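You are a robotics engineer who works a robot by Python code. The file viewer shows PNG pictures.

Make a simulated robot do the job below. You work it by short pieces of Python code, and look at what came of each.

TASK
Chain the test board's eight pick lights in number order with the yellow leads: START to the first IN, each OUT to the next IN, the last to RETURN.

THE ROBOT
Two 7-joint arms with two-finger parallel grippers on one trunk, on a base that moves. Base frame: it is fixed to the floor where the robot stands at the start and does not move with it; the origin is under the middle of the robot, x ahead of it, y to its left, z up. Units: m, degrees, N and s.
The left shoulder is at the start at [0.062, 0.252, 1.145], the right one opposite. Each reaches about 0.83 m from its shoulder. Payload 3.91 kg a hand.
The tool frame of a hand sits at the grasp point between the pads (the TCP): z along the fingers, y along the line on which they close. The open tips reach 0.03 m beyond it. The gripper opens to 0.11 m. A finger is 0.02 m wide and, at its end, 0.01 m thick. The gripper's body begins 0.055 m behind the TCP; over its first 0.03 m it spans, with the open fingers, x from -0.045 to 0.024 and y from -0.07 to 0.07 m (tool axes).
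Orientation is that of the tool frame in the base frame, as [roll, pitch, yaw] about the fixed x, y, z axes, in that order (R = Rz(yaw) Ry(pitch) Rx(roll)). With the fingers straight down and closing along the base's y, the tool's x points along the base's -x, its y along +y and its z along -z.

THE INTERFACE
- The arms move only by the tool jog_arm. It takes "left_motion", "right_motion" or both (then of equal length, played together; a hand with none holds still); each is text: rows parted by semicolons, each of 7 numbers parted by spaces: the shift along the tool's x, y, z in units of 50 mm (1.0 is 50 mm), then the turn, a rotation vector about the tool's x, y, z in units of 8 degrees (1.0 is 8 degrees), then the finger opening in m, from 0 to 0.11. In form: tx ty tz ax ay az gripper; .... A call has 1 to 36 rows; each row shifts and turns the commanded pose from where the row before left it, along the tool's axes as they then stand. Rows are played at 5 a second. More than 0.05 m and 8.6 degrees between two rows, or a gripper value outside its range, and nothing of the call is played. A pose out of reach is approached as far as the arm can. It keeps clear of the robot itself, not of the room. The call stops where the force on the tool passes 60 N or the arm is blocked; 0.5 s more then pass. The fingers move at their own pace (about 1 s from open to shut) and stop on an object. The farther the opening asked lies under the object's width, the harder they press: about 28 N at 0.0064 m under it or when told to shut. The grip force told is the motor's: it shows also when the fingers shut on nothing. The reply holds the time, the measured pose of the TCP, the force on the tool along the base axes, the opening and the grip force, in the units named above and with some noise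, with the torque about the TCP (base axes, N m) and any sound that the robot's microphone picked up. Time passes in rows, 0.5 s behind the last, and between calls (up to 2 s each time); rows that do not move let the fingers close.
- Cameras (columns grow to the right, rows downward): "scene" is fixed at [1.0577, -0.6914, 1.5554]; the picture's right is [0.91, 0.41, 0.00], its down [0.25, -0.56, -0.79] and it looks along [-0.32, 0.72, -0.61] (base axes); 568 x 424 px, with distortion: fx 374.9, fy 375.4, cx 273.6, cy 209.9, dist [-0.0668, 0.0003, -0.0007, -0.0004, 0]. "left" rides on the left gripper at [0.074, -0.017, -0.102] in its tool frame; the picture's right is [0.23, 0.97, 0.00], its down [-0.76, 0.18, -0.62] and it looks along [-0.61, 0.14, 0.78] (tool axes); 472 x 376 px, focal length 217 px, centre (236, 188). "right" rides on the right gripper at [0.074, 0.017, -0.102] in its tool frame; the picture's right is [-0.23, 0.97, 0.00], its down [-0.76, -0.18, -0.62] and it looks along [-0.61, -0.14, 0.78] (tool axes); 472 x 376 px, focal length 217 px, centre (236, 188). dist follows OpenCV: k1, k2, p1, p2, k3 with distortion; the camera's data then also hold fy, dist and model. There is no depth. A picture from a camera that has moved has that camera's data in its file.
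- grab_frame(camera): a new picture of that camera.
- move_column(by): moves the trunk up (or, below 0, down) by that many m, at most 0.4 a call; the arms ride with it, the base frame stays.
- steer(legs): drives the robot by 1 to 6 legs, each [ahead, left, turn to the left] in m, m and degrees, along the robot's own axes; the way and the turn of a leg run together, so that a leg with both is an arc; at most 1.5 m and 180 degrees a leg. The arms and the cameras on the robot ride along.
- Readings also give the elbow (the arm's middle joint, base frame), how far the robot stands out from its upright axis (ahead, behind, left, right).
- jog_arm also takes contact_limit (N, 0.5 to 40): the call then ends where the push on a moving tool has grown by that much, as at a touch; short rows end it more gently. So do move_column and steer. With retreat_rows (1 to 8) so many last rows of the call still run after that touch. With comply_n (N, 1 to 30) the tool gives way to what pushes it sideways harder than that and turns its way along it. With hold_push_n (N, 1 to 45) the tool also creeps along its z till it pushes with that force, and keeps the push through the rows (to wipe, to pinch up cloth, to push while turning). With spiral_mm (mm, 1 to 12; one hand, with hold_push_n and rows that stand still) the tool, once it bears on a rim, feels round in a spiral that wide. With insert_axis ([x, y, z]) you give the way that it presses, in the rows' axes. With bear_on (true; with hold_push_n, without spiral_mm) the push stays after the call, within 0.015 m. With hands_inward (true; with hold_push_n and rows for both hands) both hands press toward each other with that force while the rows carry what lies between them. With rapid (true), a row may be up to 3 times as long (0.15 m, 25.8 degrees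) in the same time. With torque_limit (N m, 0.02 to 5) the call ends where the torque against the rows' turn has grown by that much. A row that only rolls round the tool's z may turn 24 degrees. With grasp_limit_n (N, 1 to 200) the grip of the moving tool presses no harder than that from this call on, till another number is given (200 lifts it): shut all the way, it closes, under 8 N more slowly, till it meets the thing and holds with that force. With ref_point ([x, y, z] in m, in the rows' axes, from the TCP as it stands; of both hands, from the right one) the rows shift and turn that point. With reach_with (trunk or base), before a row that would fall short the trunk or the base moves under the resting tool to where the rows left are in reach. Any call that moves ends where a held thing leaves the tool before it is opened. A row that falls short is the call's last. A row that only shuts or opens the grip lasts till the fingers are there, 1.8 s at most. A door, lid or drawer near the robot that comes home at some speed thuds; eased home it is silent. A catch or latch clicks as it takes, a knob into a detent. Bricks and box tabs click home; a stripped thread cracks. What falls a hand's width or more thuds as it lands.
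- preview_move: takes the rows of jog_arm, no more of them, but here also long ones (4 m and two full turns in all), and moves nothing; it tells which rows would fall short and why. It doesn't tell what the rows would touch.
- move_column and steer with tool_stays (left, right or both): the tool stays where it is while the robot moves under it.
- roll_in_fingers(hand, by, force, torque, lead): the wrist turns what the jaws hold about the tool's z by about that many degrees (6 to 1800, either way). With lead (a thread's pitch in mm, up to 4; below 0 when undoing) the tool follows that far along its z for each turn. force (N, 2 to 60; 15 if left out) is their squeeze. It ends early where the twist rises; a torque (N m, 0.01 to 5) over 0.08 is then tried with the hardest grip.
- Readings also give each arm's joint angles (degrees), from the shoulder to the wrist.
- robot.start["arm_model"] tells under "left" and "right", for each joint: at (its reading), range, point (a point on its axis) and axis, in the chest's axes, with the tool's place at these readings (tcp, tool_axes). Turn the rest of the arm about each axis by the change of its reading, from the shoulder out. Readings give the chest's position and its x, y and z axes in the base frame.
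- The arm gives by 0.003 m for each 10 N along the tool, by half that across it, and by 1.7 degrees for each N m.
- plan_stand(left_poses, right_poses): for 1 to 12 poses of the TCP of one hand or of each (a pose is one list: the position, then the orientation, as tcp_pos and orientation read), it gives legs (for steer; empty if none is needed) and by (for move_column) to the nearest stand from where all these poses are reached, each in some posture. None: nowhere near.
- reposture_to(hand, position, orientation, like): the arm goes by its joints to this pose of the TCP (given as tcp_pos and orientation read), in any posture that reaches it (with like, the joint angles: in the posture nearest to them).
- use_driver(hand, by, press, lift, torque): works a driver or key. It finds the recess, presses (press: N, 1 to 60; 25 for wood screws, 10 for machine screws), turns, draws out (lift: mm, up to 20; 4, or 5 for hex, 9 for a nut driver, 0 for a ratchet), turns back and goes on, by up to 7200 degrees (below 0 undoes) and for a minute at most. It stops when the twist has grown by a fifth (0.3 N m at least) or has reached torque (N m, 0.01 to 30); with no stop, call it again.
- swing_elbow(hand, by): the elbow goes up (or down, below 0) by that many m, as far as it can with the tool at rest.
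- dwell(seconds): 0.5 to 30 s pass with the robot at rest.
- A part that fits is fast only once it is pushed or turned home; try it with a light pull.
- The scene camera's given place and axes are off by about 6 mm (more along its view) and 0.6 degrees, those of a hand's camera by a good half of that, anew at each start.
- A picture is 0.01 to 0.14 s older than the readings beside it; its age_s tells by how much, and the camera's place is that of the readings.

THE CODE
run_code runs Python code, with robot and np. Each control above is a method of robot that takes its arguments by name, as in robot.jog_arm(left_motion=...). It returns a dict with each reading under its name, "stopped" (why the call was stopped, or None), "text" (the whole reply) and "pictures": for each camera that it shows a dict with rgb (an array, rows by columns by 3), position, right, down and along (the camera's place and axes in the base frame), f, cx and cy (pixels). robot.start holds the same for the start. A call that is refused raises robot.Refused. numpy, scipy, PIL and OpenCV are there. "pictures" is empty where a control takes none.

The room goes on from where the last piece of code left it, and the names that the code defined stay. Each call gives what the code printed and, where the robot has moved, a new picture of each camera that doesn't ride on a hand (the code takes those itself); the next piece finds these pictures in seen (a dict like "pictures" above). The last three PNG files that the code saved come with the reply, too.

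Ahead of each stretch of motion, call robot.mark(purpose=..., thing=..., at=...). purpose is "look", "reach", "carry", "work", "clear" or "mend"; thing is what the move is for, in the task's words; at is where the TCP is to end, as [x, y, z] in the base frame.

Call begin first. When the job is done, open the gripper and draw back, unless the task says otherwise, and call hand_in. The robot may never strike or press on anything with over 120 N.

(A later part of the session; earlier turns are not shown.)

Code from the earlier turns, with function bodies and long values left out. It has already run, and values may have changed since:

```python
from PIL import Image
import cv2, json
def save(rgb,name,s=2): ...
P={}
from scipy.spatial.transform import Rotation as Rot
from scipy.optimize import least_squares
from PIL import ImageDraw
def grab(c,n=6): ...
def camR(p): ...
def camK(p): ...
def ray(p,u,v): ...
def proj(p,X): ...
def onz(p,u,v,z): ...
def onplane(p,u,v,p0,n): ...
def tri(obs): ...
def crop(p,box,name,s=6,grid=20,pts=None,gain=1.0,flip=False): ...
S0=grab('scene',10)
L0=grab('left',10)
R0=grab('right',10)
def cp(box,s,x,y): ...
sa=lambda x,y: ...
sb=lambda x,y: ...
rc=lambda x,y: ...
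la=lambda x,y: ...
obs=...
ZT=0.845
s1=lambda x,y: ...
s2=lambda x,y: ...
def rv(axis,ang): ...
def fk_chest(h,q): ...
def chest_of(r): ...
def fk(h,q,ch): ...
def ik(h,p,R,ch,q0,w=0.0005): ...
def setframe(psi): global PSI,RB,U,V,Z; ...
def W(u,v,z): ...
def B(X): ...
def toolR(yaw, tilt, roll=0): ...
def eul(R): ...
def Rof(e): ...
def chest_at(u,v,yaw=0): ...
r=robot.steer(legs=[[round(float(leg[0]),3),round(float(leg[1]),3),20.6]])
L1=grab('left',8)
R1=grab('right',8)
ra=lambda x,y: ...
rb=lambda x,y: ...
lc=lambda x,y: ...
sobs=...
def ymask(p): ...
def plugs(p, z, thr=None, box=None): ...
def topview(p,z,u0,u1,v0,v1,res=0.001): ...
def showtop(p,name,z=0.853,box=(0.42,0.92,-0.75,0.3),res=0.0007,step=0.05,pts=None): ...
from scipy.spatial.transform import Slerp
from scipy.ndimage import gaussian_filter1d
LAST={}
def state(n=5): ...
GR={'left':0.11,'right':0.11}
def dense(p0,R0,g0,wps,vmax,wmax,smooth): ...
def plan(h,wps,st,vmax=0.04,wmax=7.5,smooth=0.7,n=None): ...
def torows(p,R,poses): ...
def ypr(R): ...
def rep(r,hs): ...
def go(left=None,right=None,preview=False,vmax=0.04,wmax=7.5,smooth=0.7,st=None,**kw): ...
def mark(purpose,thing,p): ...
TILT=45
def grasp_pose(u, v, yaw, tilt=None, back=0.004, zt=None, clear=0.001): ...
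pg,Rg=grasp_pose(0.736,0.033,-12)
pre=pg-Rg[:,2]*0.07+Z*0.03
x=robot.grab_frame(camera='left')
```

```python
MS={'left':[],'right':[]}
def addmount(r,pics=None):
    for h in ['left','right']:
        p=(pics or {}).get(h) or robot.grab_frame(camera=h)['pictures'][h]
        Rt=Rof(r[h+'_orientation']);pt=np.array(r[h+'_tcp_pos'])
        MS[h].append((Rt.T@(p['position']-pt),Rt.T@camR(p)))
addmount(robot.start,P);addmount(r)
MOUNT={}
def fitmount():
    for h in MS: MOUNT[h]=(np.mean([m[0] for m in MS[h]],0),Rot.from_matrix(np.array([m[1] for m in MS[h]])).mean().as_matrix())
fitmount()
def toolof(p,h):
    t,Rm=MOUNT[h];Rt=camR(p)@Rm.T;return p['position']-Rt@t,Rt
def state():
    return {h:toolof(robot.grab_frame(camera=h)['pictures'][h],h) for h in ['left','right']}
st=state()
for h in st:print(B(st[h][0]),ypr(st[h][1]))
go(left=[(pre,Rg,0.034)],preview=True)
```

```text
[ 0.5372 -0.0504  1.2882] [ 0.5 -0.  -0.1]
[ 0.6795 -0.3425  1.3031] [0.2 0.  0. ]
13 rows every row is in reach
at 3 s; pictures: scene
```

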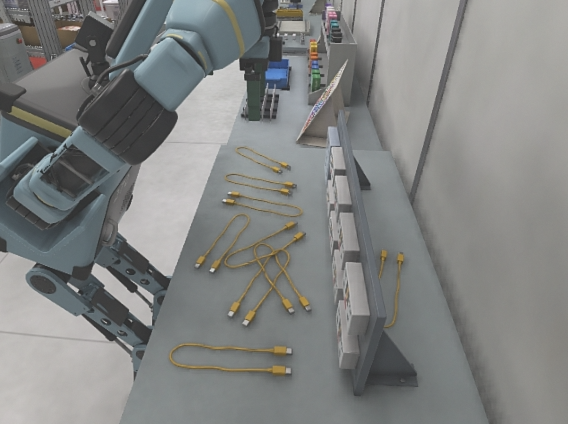

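```python
mark('reach','yellow lead, plug for START',pg)
r=go(left=[(pre,Rg,0.034)])
print(r['pictures'].keys())
addmount(r);fitmount()
L2=grab('left',8);R2=grab('right',6);S2=grab('scene',6)
crop(L2,(0,0,472,260),'a.png',3,flip=True,grid=0);crop(S2,(170,60,370,240),'b.png',6,gain=1.3);crop(R2,(236,0,472,200),'c.png',5,flip=True,grid=0)
```

```text
t 5.6 stopped None
  left [0.6696 0.0483 0.9533] [-12.2  44.7   0.2] F [1.6 0.5 0.5] T [-0.02  0.03  0.02] gap 0.0345 0.0 q [109, 76, -96, 141, 39, -60, 66] elb [0.38 0.34 1.13]
  >> ["left joints allow a turn about the tool's z of: [250.0, -110.0]"]
dict_keys([])
at 6 s; pictures: scene, a.png, b.png, c.png
```

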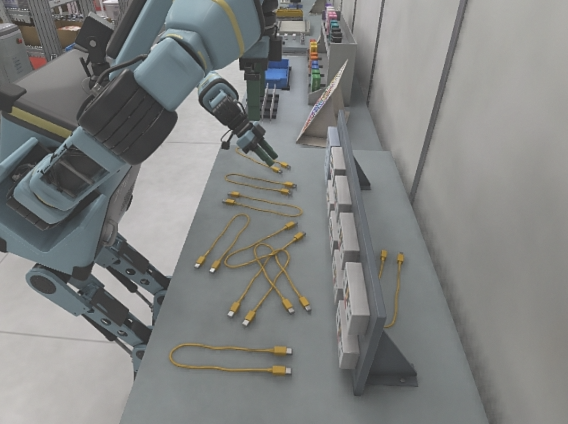

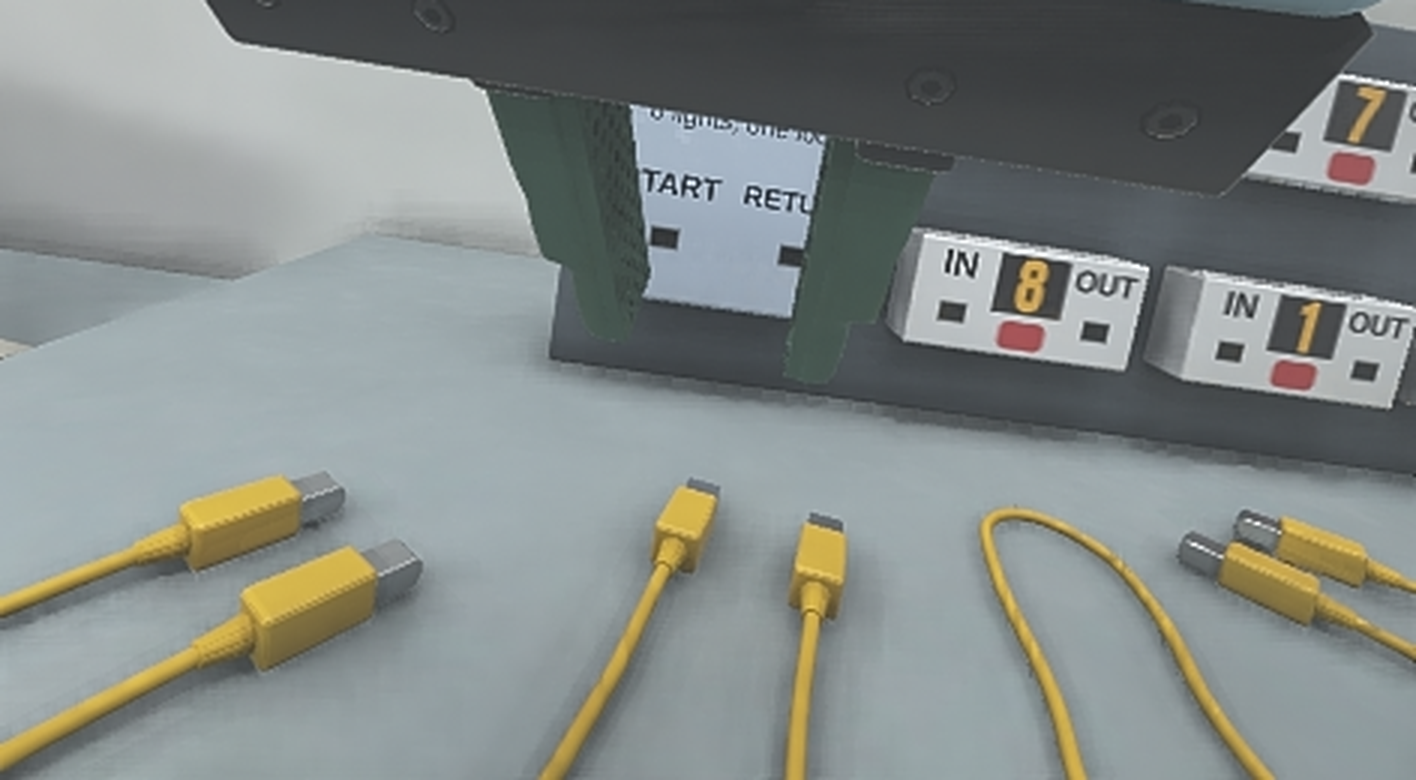

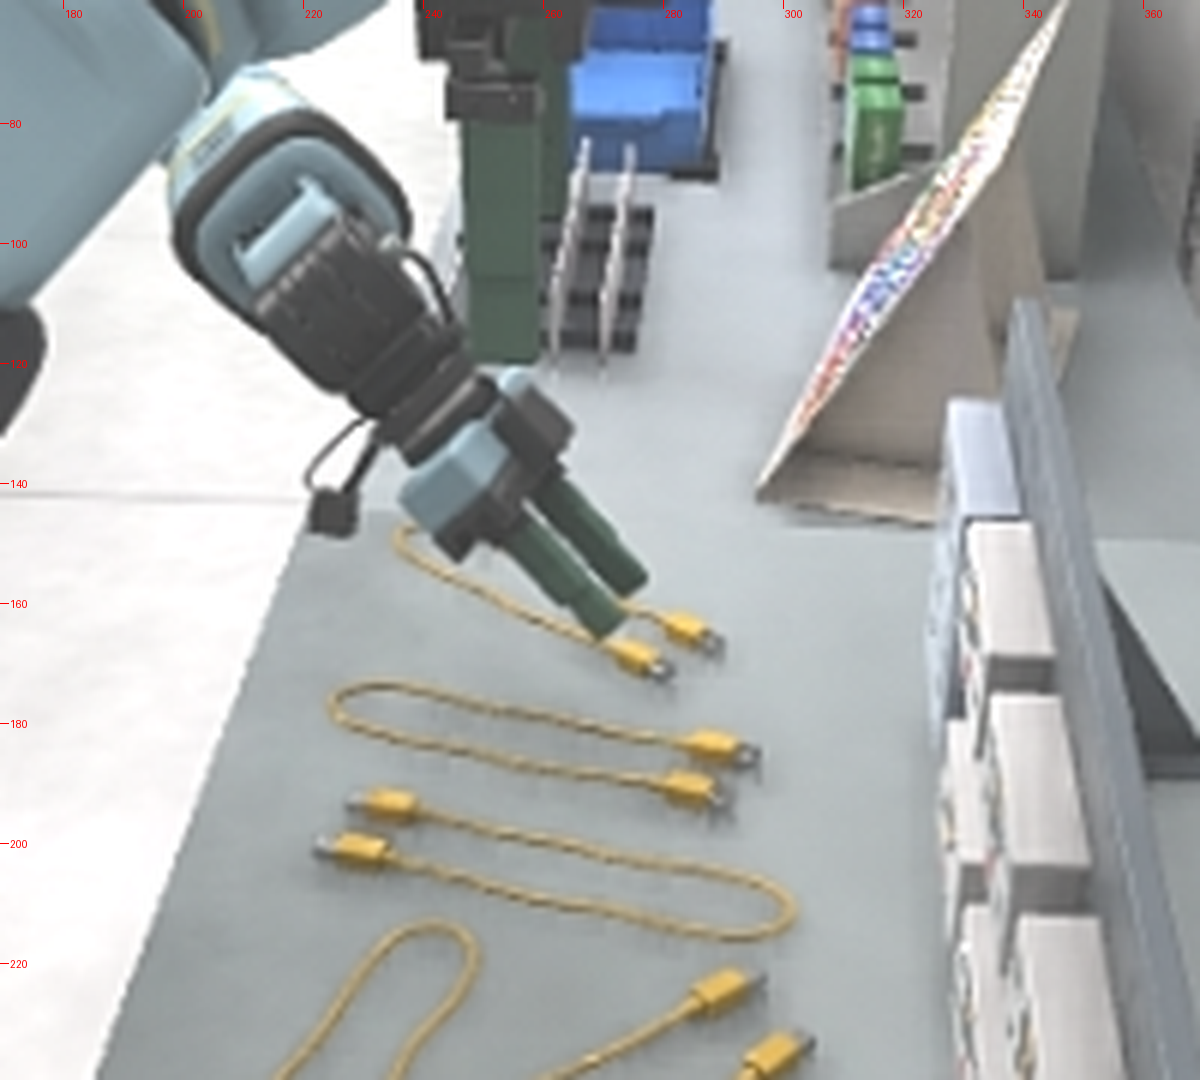

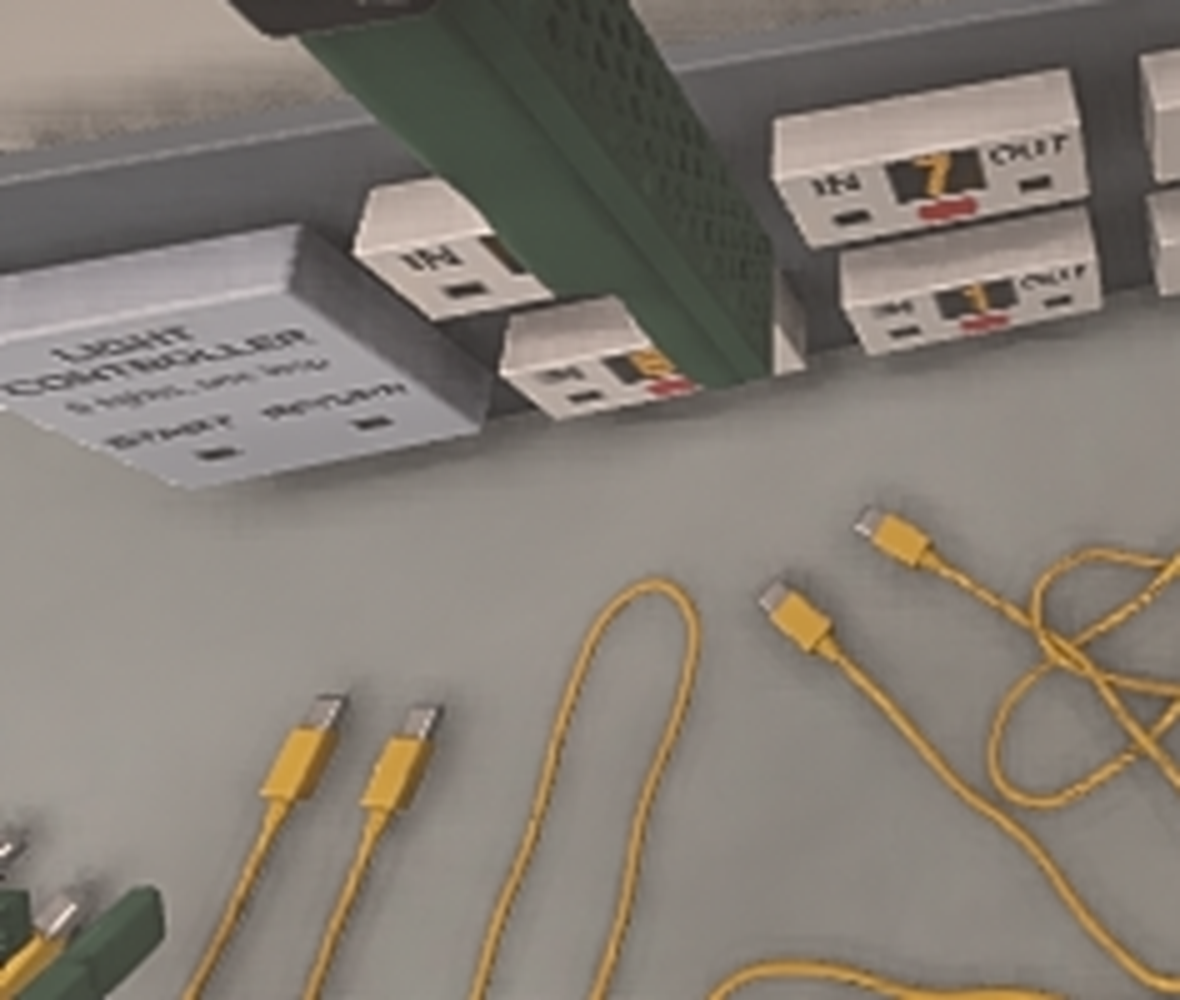

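```python
crop(L2,(320,25,425,112),'a.png',13,grid=10);crop(L2,(180,45,270,110),'b.png',15,grid=10);crop(L2,(0,55,270,200),'c.png',6,grid=10)
```

```text
at 6 s; pictures: a.png, b.png, c.png
```

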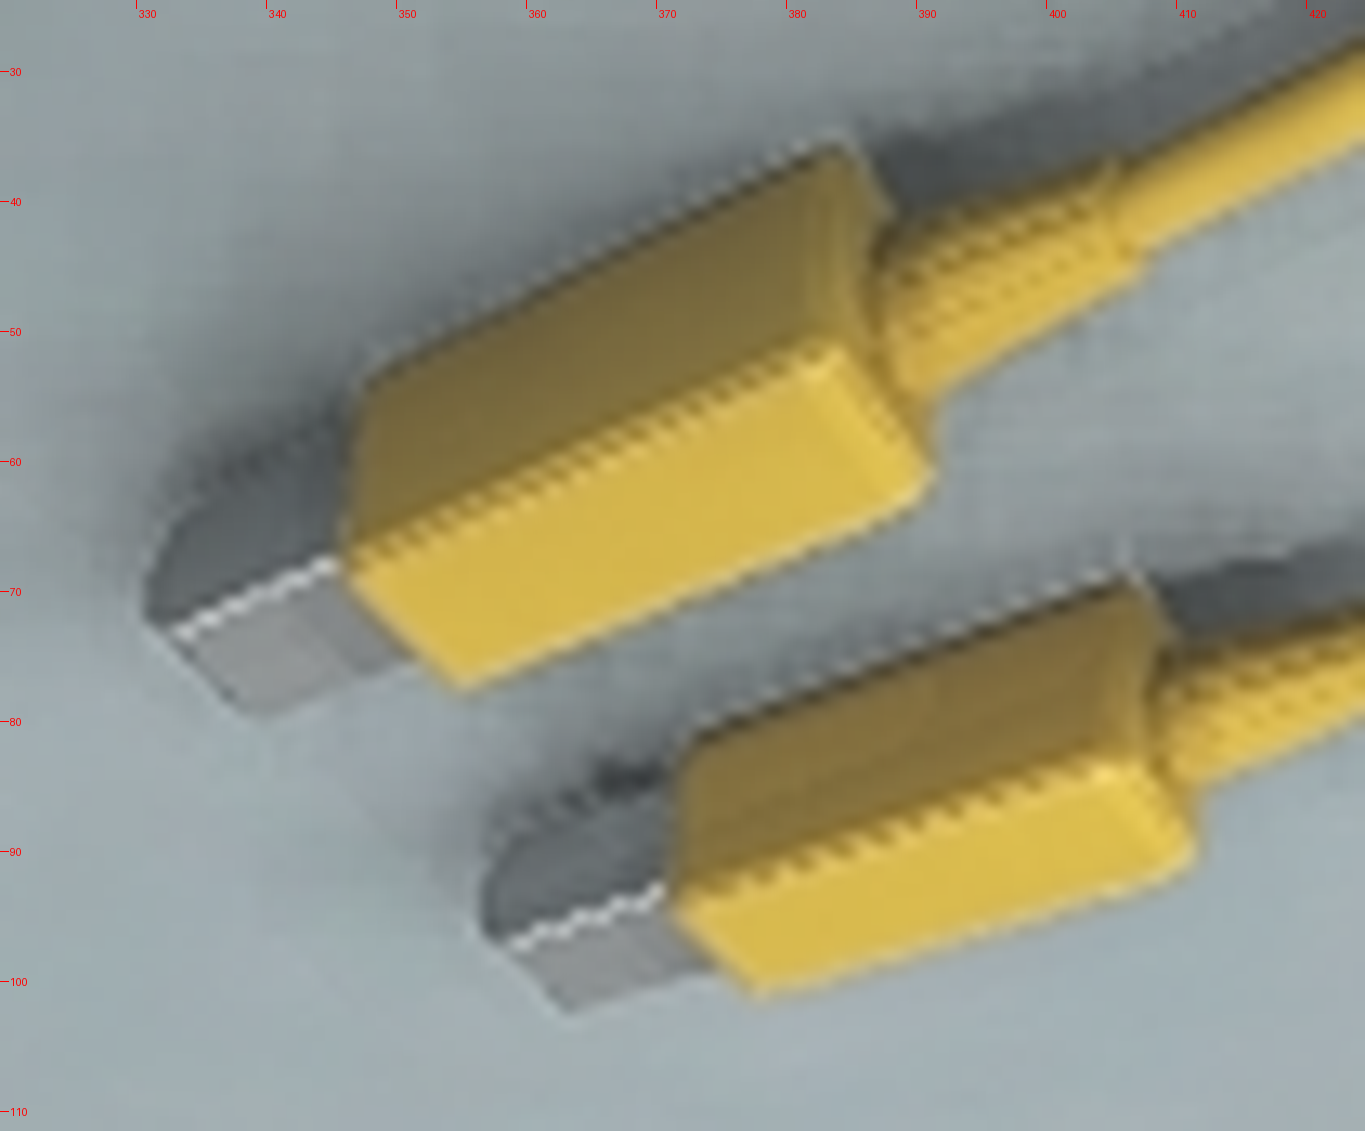

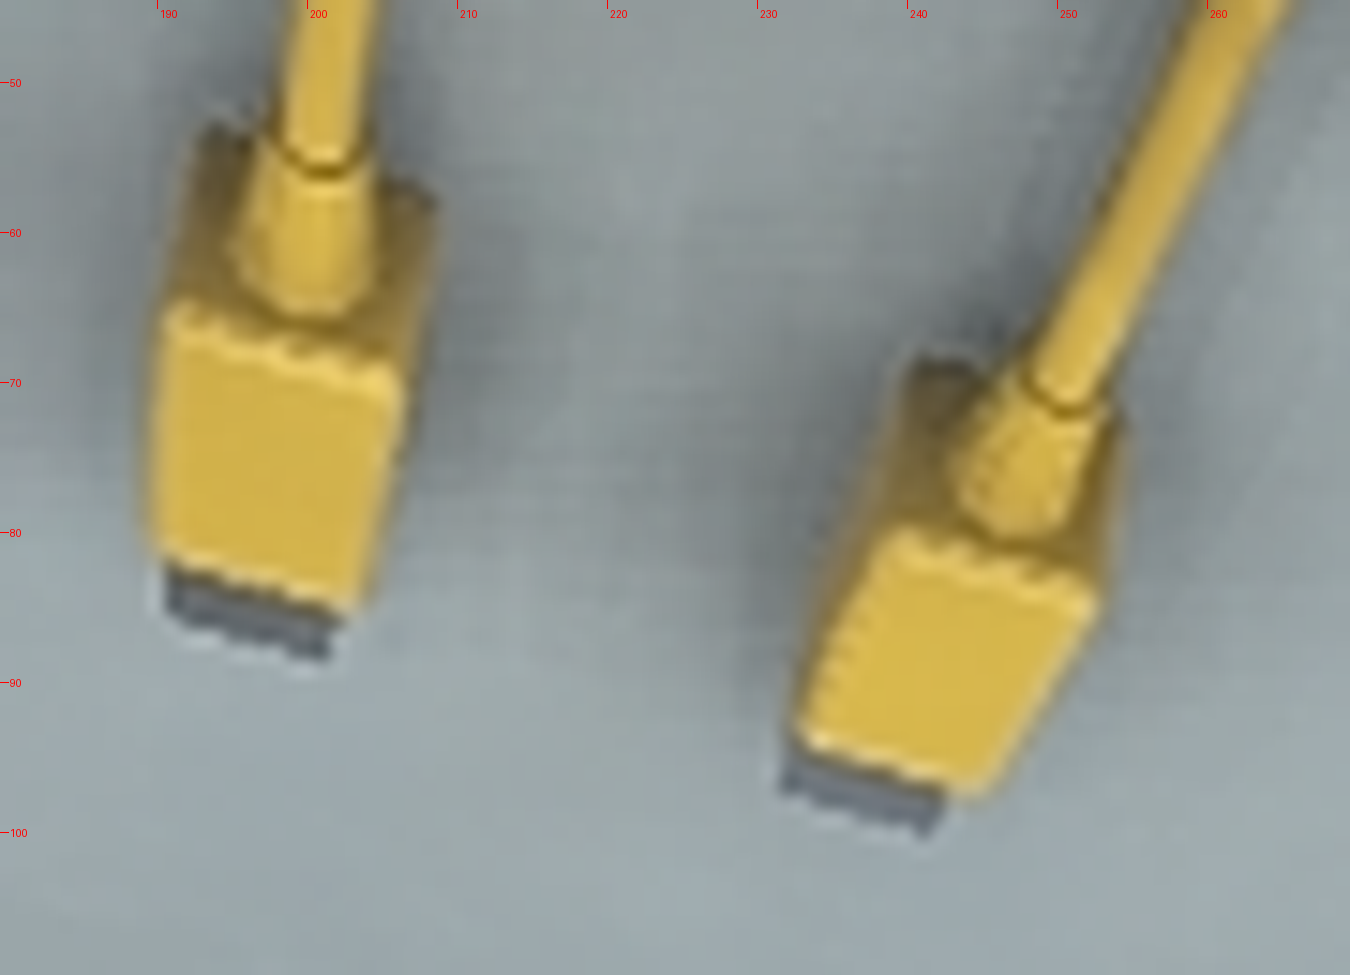

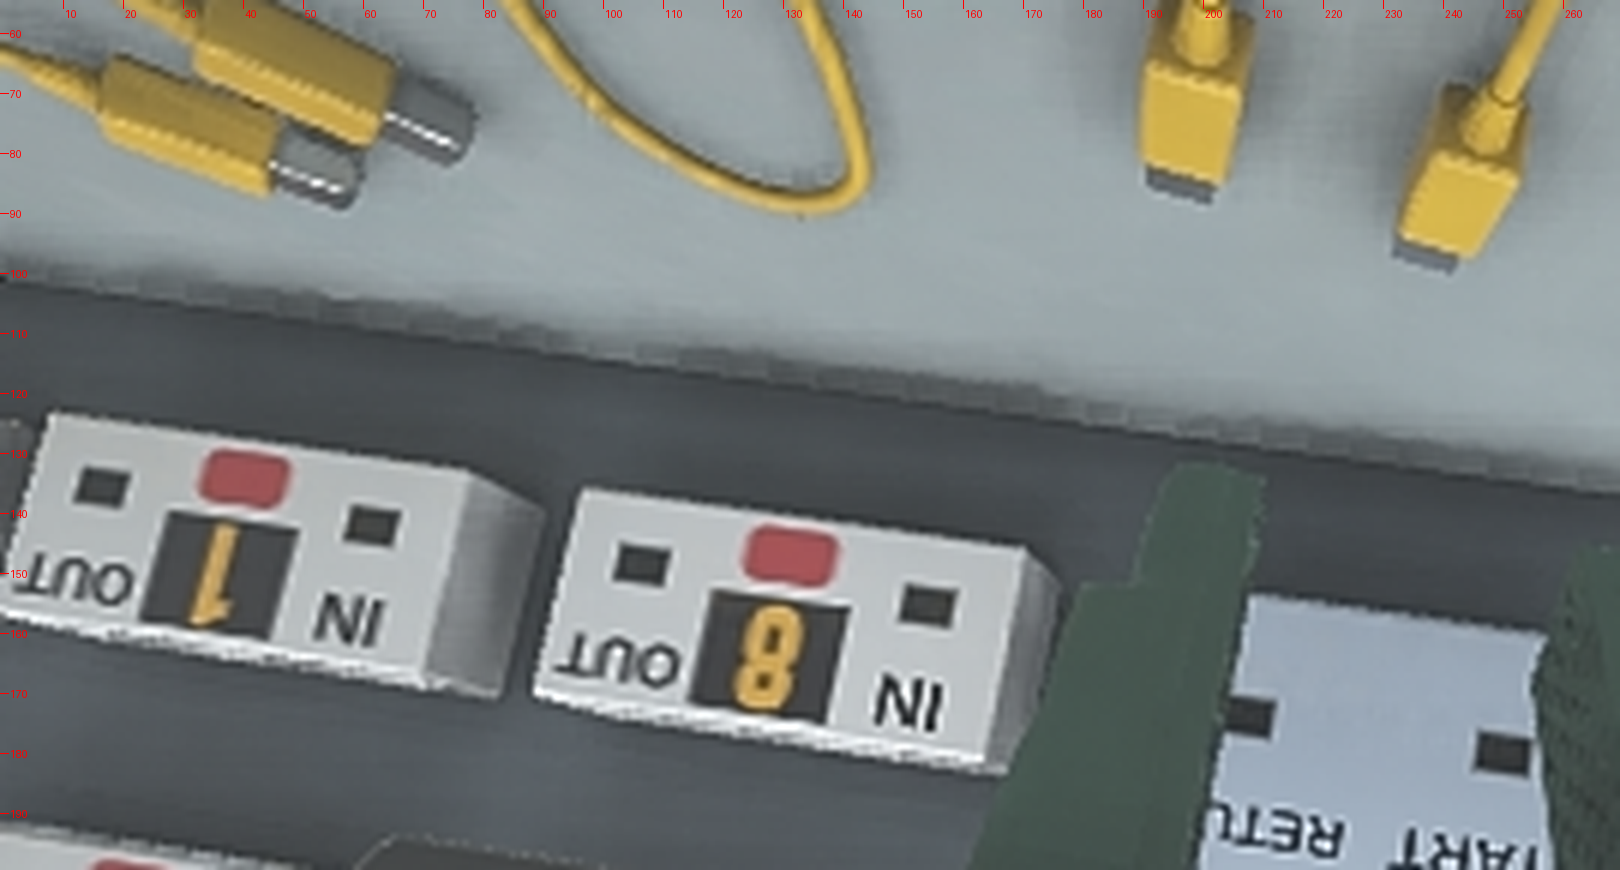

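```python
from scipy.spatial import ConvexHull
CAL={'left':np.zeros(6),'right':np.zeros(6),'scene':np.zeros(6)}
for p,c in [(L0,'left'),(L1,'left'),(L2,'left'),(R0,'right'),(R1,'right'),(R2,'right'),(S0,'scene'),(S2,'scene')]: p['cam']=c;p['raw']=(np.array(p['position']),camR(p))
def applycal(p,cal=None):
    c=(cal or CAL)[p['cam']];pos,R=p['raw']
    R2_=R@Rot.from_rotvec(c[3:]).as_matrix()
    p['position']=pos+R@c[:3];p['right'],p['down'],p['along']=R2_.T;p['R']=R2_;return p
_grab0=grab
def grab(c,n=6):
    p=_grab0(c,n);p['cam']=c;p['raw']=(np.array(p['position']),camR(p))
    return applycal(p)
def tool_raw(p):
    t,Rm=MOUNT[p['cam']];Rt=p['raw'][1]@Rm.T;return p['raw'][0]-Rt@t,Rt
for p in [L0,L1,L2,R0,R1,R2,S0,S2]:applycal(p)
def fproj(p,X):
    Y=(np.atleast_2d(X)-p['position'])@p['R'];x=Y[:,:2]/Y[:,2:]
    if 'dist' in p:
        k1,k2,p1,p2,k3=p['dist'];r2=(x**2).sum(1,keepdims=True);a,b=x[:,:1],x[:,1:]
        x=x*(1+k1*r2+k2*r2*r2)+np.c_[2*p1*a*b+p2*(r2+2*a*a),p1*(r2+2*b*b)+2*p2*a*b]
    return x*[p['f'],p.get('fy',p['f'])]+[p['cx'],p['cy']]
DIM=np.array([0.026,0.015,0.012]);NOSE=np.array([0.012,0.0117,0.008])
def plugparts(dim):
    L,Wd,H=dim/2;c=0.0008
    body=[[sx*(L-a),sy*(Wd-b),sz*(H-d)] for sx in(-1,1) for sy in(-1,1) for sz in(-1,1) for a,b,d in[(0,c,c),(c,0,c),(c,c,0)]]
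    an=np.linspace(0,2*np.pi,10,endpoint=False)
    ring=lambda x,r:[[x,r*np.cos(a),r*np.sin(a)] for a in an]
    cone=ring(-L,0.0042)+ring(-L-0.012,0.0028);cab=ring(-L-0.012,0.0022)+ring(-L-0.022,0.0022)
    nose=[[L+x,sy*(NOSE[1]/2-e),sz*(NOSE[2]/2-e)] for x,e in[(0,0),(NOSE[0]-0.002,0),(NOSE[0],0.001)] for sy in(-1,1) for sz in(-1,1)]
    return [np.array(x) for x in(body,cone,cab,nose)]
def cover(q,pix,sig):
    eq=ConvexHull(q).equations;sd=(pix@eq[:,:2].T+eq[:,2]).max(1)
    return 1/(1+np.exp(np.clip(sd/sig,-30,30)))
def yel(p):
    if 'Y' not in p:
        a=cv2.GaussianBlur(np.asarray(p['rgb'],np.float32),(0,0),0.5);y=(a[...,0]-a[...,2])/(a.sum(2)+30)
        bg,hi={'left':(-0.03,0.19),'right':(0.03,0.24),'scene':(-0.01,0.19)}[p['cam']]
        p['Y']=np.clip((y-bg)/(hi-bg),0,1)
    return p['Y']
def plugR(yaw,pitch=0,roll=0): return RB@Rot.from_euler('xyz',[roll,pitch,yaw],degrees=True).as_matrix()
def render(p,c,R,pix,dim,sig):
    parts=plugparts(dim);cv_=[cover(fproj(p,c+x@R.T),pix,sig) for x in parts]
    m=np.maximum(np.maximum(cv_[0],cv_[1]),cv_[2])
    if (R.T@(p['position']-c))[0]>dim[0]/2: m=m*(1-cv_[3])
    return m
def roi(p,c,R,m=3.5):
    parts=plugparts(DIM);q=fproj(p,c+np.vstack(parts[:2])@R.T)
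    x0,y0=np.floor(q.min(0)-m-1).astype(int);x1,y1=np.ceil(q.max(0)+m+1).astype(int);H,Wd=p['rgb'].shape[:2]
    xx,yy=np.meshgrid(np.arange(max(x0,0),min(x1,Wd)),np.arange(max(y0,0),min(y1,H)));pix=np.c_[xx.ravel(),yy.ravel()]
    eq=ConvexHull(q).equations;return pix[(pix@eq[:,:2].T+eq[:,2]).max(1)<m]
def fitplug(p,u,v,yaw,z=None,dim=None,free_dim=False):
    x=np.array([u*1000,v*1000,yaw,*(DIM*1000)])[:6 if free_dim else 3];Y=yel(p)
    zz=lambda d:(ZT+d[2]/2) if z is None else z
    for sig,m in[(2.0,9),(0.8,5),(0.45,3.5)]:
        pix=roi(p,W(x[0]/1000,x[1]/1000,zz(DIM)),plugR(x[2]),m)
        Yb=cv2.GaussianBlur(Y,(0,0),sig*1.5) if sig>0.5 else Y
        y=Yb[pix[:,1],pix[:,0]]
        def f(x):
            d=x[3:]/1000 if free_dim else DIM
            return render(p,W(x[0]/1000,x[1]/1000,zz(d)),plugR(x[2]),pix,d,sig)-y
        s=least_squares(f,x,diff_step=None,x_scale=1.0,max_nfev=30,loss='soft_l1',f_scale=0.3);x=s.x
    x=x.copy();x[:2]/=1000
    return x,round(float(np.sqrt(np.mean(s.fun**2))),3)
def outline(p,c,R,d,off,s,col=(255,0,255)):
    for x in plugparts(DIM):
        q=fproj(p,c+x@R.T);h=ConvexHull(q).vertices;pts=[tuple((q[i]-off+.5)*s) for i in list(h)+[h[0]]];d.line(pts,fill=col)
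def showplugs(p,pl,name,box=None,s=4,extra=None,flip=None):
    if box is None:
        q=np.vstack([fproj(p,c+np.vstack(plugparts(DIM))@R.T) for c,R in pl]);H,Wd=p['rgb'].shape[:2]
        box=(int(max(q[:,0].min()-30,0)),int(max(q[:,1].min()-30,0)),int(min(q[:,0].max()+30,Wd)),int(min(q[:,1].max()+30,H)))
    crop(p,box,name,s,grid=0,pts=extra);im=Image.open(name);d=ImageDraw.Draw(im)
    for c,R in pl: outline(p,c,R,d,np.array(box[:2]),s)
    if flip or (flip is None and p['cam']!='scene'):im=im.rotate(180)
    im.save(name)
PL={'A1':(0.712,0.159,-38),'A2':(0.685,0.125,-38),'B1':(0.735,0.032,-12),'B2':(0.722,-0.009,-12),'C1':(0.562,-0.034,168),'C2':(0.552,-0.076,168),
'D1':(0.515,-0.339,-108),'D2':(0.557,-0.352,-108),'E1':(0.746,-0.178,40),'E2':(0.773,-0.225,45),'F1':(0.625,-0.484,-108),'F2':(0.663,-0.505,-112),'G1':(0.747,-0.467,-60),'G2':(0.786,-0.457,-62),'H1':(0.736,-0.585,0),'H2':(0.736,-0.629,0)}
pl=[]
for k in ['A1','A2','B1','B2','E1','E2']:
    x,e=fitplug(L2,*PL[k],free_dim=True);print(k,x,e);pl.append((W(x[0],x[1],ZT+DIM[2]/2),plugR(x[2])))
showplugs(L2,pl,'a.png',box=(0,20,440,120),s=4)
```

```text
A1 [  0.7126   0.155  -38.6186  24.1759  13.4136  12.7708] 0.058
A2 [  0.6867   0.1232 -38.3941  24.1984  13.8896  12.6436] 0.067
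B1 [  0.7333   0.0345 -16.9031  25.528   13.825   11.9395] 0.066
B2 [  0.7196  -0.0049 -17.0327  23.0828  14.2216  13.7017] 0.073
E1 [ 0.7425 -0.1722 22.1466 21.1148 23.3783 14.8006] 0.215
E2 [   1.1832   -0.6219   49.7382  160.7446 -140.5726   93.9045] 0.249
at 6 s; pictures: a.png
```

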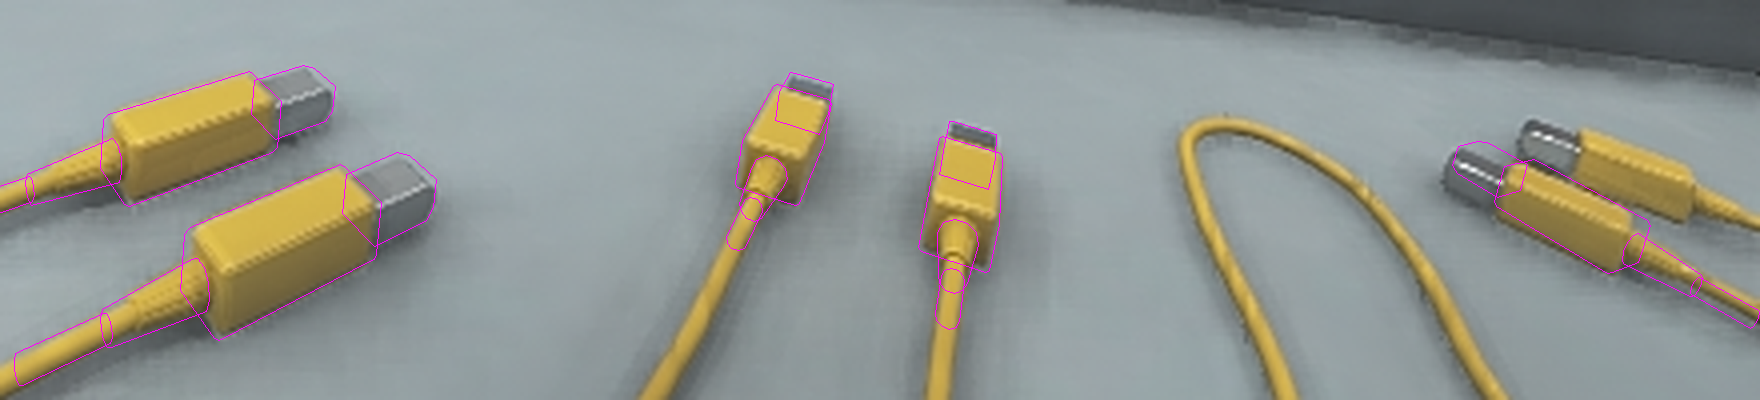

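```python
DIM=np.array([0.024,0.014,0.012])
# board model: uface at v=-0.28, yaw, v of first IN, pitch, in-out spacing, z low, z up, vSTART, vRETURN, z ctrl
BD=np.array([0.857,0.0,-0.093,0.1515,0.076,0.897,1.007,0.058,-0.007,0.911])
SN=['START','RETURN']+[a+str(i)+b for a in 'LU' for i in(1,2,3,4) for b in('in','out')]
def sock(n,bd=None):
    bd=BD if bd is None else bd
    if n=='START':v,z=bd[7],bd[9]
    elif n=='RETURN':v,z=bd[8],bd[9]
    else: v=bd[2]-(int(n[1])-1)*bd[3]-(bd[4] if n.endswith('out') else 0);z=bd[5] if n[0]=='L' else bd[6]
    return W(bd[0]-bd[1]*(v+0.28),v,z)
def faceview(p,c,hw=0.02,hh=0.016,res=0.0002):
    a=np.arange(hw,-hw-1e-9,-res);b=np.arange(hh,-hh-1e-9,-res);aa,bb=np.meshgrid(a,b)
    X=c+aa[...,None]*V+bb[...,None]*Z;q=fproj(p,X.reshape(-1,3)).reshape(*aa.shape,2).astype(np.float32)
    return cv2.remap(np.asarray(p['rgb'],np.float32),q[...,0],q[...,1],cv2.INTER_LINEAR,borderValue=(-1,-1,-1)),aa,bb
def findsock(p,c):
    if (c-p['position'])@p['along']<0.03:return None
    for it in range(2):
        im,aa,bb=faceview(p,c,*( (0.016,0.013) if it==0 else (0.0115,0.0095)))
        if im.min()<0:return None
        g=im.mean(2);hi=np.percentile(g,75);lo=np.percentile(g,3)
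        if hi-lo<40:return None
        m=(g<(hi+lo)/2).astype(np.uint8);n,lab,stt,cen=cv2.connectedComponentsWithStats(m)
        best=None
        for i in range(1,n):
            x,y,w,h,ar=stt[i];ar*=0.04
            if x==0 or y==0 or x+w==m.shape[1] or y+h==m.shape[0]:continue
            if 70<ar<200 and 10<w*0.2<20:best=i
        if best is None:return None
        k=cv2.dilate((lab==best).astype(np.uint8),np.ones((11,11)));w=np.clip((hi-g)/(hi-lo),0.1,0.9)-0.1;w=w*k
        c=c+V*(w*aa).sum()/w.sum()+Z*(w*bb).sum()/w.sum()
    return c,stt[best][2:4]*0.2
OBS=[]  # (pic,kind,name,pixel,weight)
def addsocks(p,names=SN,verbose=True):
    for n in names:
        f=findsock(p,sock(n))
        if f is not None:
            OBS.append((p,'s',n,fproj(p,f[0])[0],1.0))
            if verbose:print(p['cam'],n,(B(f[0]-sock(n))*1000).round(1),f[1])
for p in [L2,L1,R1]:addsocks(p)
for o,n in [(rc(1206,787),'START'),(rc(1066,844),'RETURN'),(rc(629,1004),'L2in'),(rc(514,1054),'L2out')]:OBS.append((R0,'s',n,np.array(o[1:]),0.7))
vis=[(S0,list(PL)),(L0,['A1','A2','B1','B2','C1','C2','E1']),(R0,['A2','B1','B2','C1','C2','D1','D2','E2','F1','F2','G1','G2','H1','H2']),(L1,['A1','A2','B1','B2','C1','C2','D2','E1','F1','F2','G1','G2']),(R1,['B1','B2','E1','E2','F1','F2','G1','G2','H1','H2']),(L2,['A1','A2','B1','B2'])]
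YW={k:[] for k in PL}
for p,ks in vis:
    for k in ks:
        x,e=fitplug(p,*PL[k]);OBS.append((p,'p',k,fproj(p,W(x[0],x[1],ZT+DIM[2]/2))[0],1.0));YW[k].append((round(x[2]),e))
print(YW)
```

```text
left START [ 0.  -4.7  7.6] [13.6  9.6]
left L1in [-0.  -2.2  5.9] [13.6 10. ]
left L1out [-0.  -2.2  6. ] [14. 10.]
left L2in [-0.  -0.8  6.2] [14. 10.]
left L2out [-0.  -1.1  6.3] [14. 10.]
left START [ 0.  -1.4  1. ] [13.2 10.2]
left RETURN [-0.  -1.   0.8] [13.4 10.2]
left L1in [-0.  -0.8 -1.5] [13.8 10.4]
left L1out [-0.  -1.7 -1.6] [13.6 10. ]
left L2in [ 0.  -0.7 -1.5] [13.4  9.8]
left L3out [-0.  -2.1 -1.7] [14.2 10.2]
left L4in [-0.  -1.5 -1.7] [14.  10.4]
left U3out [ 0.  -1.   0.3] [14.  10.2]
right L1in [-0.  -3.4  7.3] [14.  10.4]
right L2in [-0.  -1.2  5.4] [14.  10.4]
right L2out [ 0.  -1.1  4.4] [13.6 10.8]
right L3in [-0.  -0.2  3.4] [14.4 10.8]
right L3out [ 0.  -0.1  2.4] [14.  10.8]
right L4in [0.  0.3 1.4] [14.2 11.4]
right U1in [ 0.  -3.6  7.2] [13.6  9.8]
right U2in [ 0.  -1.   5.8] [14.   9.8]
right U2out [ 0.  -0.9  5. ] [13.4 10.2]
right U3in [-0.   0.6  4.4] [13.8  9.8]
right U3out [-0.   0.1  3.6] [13.6  9.8]
{'A1': [(35, 0.317), (-38, 0.093), (-37, 0.101), (-39, 0.069)], 'A2': [(35, 0.316), (-38, 0.103), (-35, 0.112), (-37, 0.119), (-39, 0.081)], 'B1': [(51, 0.438), (-18, 0.133), (-15, 0.125), (-16, 0.112), (-15, 0.118), (-17, 0.076)], 'B2': [(51, 0.438), (-19, 0.135), (-16, 0.13), (-17, 0.122), (-15, 0.121), (-17, 0.095)], 'C1': [(166, 0.211), (168, 0.126), (164, 0.125), (166, 0.132)], 'C2': [(162, 0.171), (168, 0.123), (164, 0.13), (166, 0.139)], 'D1': [(-112, 0.105), (-106, 0.126)], 'D2': [(-113, 0.198), (-111, 0.255), (-107, 0.121)], 'E1': [(44, 0.108), (39, 0.119), (39, 0.12), (41, 0.15)], 'E2': [(50, 0.125), (49, 0.119), (48, 0.126)], 'F1':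 [(-114, 0.118), (-108, 0.12), (-109, 0.117), (-111, 0.132)], 'F2': [(-117, 0.123), (-112, 0.119), (-113, 0.118), (-114, 0.129)], 'G1': [(-57, 0.142), (-60, 0.129), (-59, 0.143), (-59, 0.132)], 'G2': [(-59, 0.14), (-62, 0.127), (-62, 0.139), (-61, 0.116)], 'H1': [(2, 0.158), (0, 0.123), (-2, 0.115)], 'H2': [(1, 0.153), (-1, 0.113), (-2, 0.116)]}
at 6 s; pictures: none, as the robot has not moved
```

```python
OBS=[o for o in OBS if not(o[0] is S0 and o[2] in('A1','A2','B1','B2','D2','C1'))]
for k in ['A1','A2','B1','B2','C1']:OBS.append((S0,'p',k,np.array(obs[k][0][1:]),0.5))
OBS=[o for o in OBS if not(o[0] is R0 and o[2]=='D2')]
PK=list(PL);PXY=np.array([PL[k][:2] for k in PK],float)
EXTRA=[]
def ba(verbose=True):
    global CAL,BD,ZT,PXY
    pics=list({id(o[0]):o[0] for o in OBS}.values())
    def unpack(x): return {'left':x[0:6],'right':x[6:12],'scene':x[12:18]},x[18:28],x[28],x[29:].reshape(-1,2)
    def f(x):
        cal,bd,zt,pxy=unpack(x)
        for p in pics:applycal(p,cal)
        res=[]
        for p,kind,n,q,w in OBS:
            X=sock(n,bd) if kind=='s' else W(*pxy[PK.index(n)],zt+DIM[2]/2)
            res.append((fproj(p,X)[0]-q)*w/0.3)
        pr=[cal[c]/np.array(s) for c,s in[('left',[.003]*3+[.005]*3),('right',[.003]*3+[.005]*3),('scene',[.005,.005,.01,.008,.008,.008])]]
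        return np.concatenate(res+pr+[np.atleast_1d(e(cal,bd,zt)) for e in EXTRA])
    x0=np.r_[CAL['left'],CAL['right'],CAL['scene'],BD,ZT,PXY.ravel()]
    s=least_squares(f,x0,x_scale=0.001,loss='soft_l1',f_scale=1.5)
    CAL,BD,ZT,PXY=unpack(s.x);r_=f(s.x)
    sd=np.sqrt(np.diag(np.linalg.pinv(s.jac.T@s.jac)))
    if verbose:
        for c in CAL:print(c,(CAL[c][:3]*1000).round(1),np.degrees(CAL[c][3:]).round(2))
        print('BD',BD,'ZT',round(ZT,4));print('sd',(sd[:29]*1000).round(1))
        e=r_[:2*len(OBS)].reshape(-1,2)*0.3;print('rms px',np.sqrt((e**2).mean()).round(3))
        print([(o[0]['cam'],o[2],x.round(1).tolist()) for o,x in zip(OBS,e) if np.abs(x).max()>0.7])
ba()
print(dict(zip(PK,PXY.round(4).tolist())))
```

```text
left [ 4.8  0.8 -3.1] [-0.44 -0.31  0.18]
right [ 2.8 -3.4 -7. ] [-0.37 -0.15  0.17]
scene [-0.5  1.4  0.5] [-0.11  0.27  0.03]
BD [ 0.8545 -0.0071 -0.0922  0.1505  0.0762  0.9053  1.0155  0.0573 -0.0067  0.9211] ZT 0.8406
sd [1.2 1.9 1.2 1.9 1.1 1.5 2.3 1.3 1.1 1.9 1.6 1.4 3.2 3.4 4.3 2.8 2.7 3.1 0.8 1.9 1.7 0.4 0.4 1.5 1.3 1.4 1.7 1.5 1.7]
rms px 0.188
[('left', 'C1', [0.4, -0.7])]
{'A1': [0.721, 0.1651], 'A2': [0.6931, 0.1315], 'B1': [0.7418, 0.0377], 'B2': [0.7285, -0.0043], 'C1': [0.5666, -0.0303], 'C2': [0.5567, -0.0731], 'D1': [0.5184, -0.3367], 'D2': [0.561, -0.3511], 'E1': [0.7494, -0.177], 'E2': [0.7749, -0.2244], 'F1': [0.6283, -0.4818], 'F2': [0.6661, -0.5042], 'G1': [0.7492, -0.4663], 'G2': [0.7887, -0.4569], 'H1': [0.737, -0.5862], 'H2': [0.737, -0.6305]}
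at 6 s; pictures: none, as the robot has not moved
```

```python
def fingerpts(p,gap):
    pt,Rt=tool_raw(p)
    X=np.array([[x,s*(gap/2+t),z] for s in(-1,1) for x,t,z in[(0.01,0,0.03),(-0.01,0,0.03),(0.01,0.01,0.03),(0.01,0,0.0),(-0.01,0,0.0),(0.01,0,-0.03),(-0.01,0,-0.03)]])
    return fproj(p,pt+X@Rt.T)
crop(L2,(160,115,320,240),'a.png',8,grid=10,pts=fingerpts(L2,0.034),gain=1.6)
crop(L1,(60,100,400,260),'b.png',5,grid=10,pts=fingerpts(L1,0.11),gain=1.6)
crop(R1,(60,100,400,260),'c.png',5,grid=10,pts=fingerpts(R1,0.11),gain=1.6)
print(MOUNT)
```

```text
{'left': (array([ 0.0747, -0.0164, -0.1006]), array([[ 0.2265, -0.7615, -0.6072],
       [ 0.974 ,  0.1769,  0.1415],
       [-0.0003, -0.6235,  0.7818]])), 'right': (array([ 0.0736,  0.0171, -0.1005]), array([[-0.2267, -0.7614, -0.6073],
       [ 0.974 , -0.1773, -0.1413],
       [-0.0002, -0.6235,  0.7818]]))}
at 6 s; pictures: a.png, b.png, c.png
```

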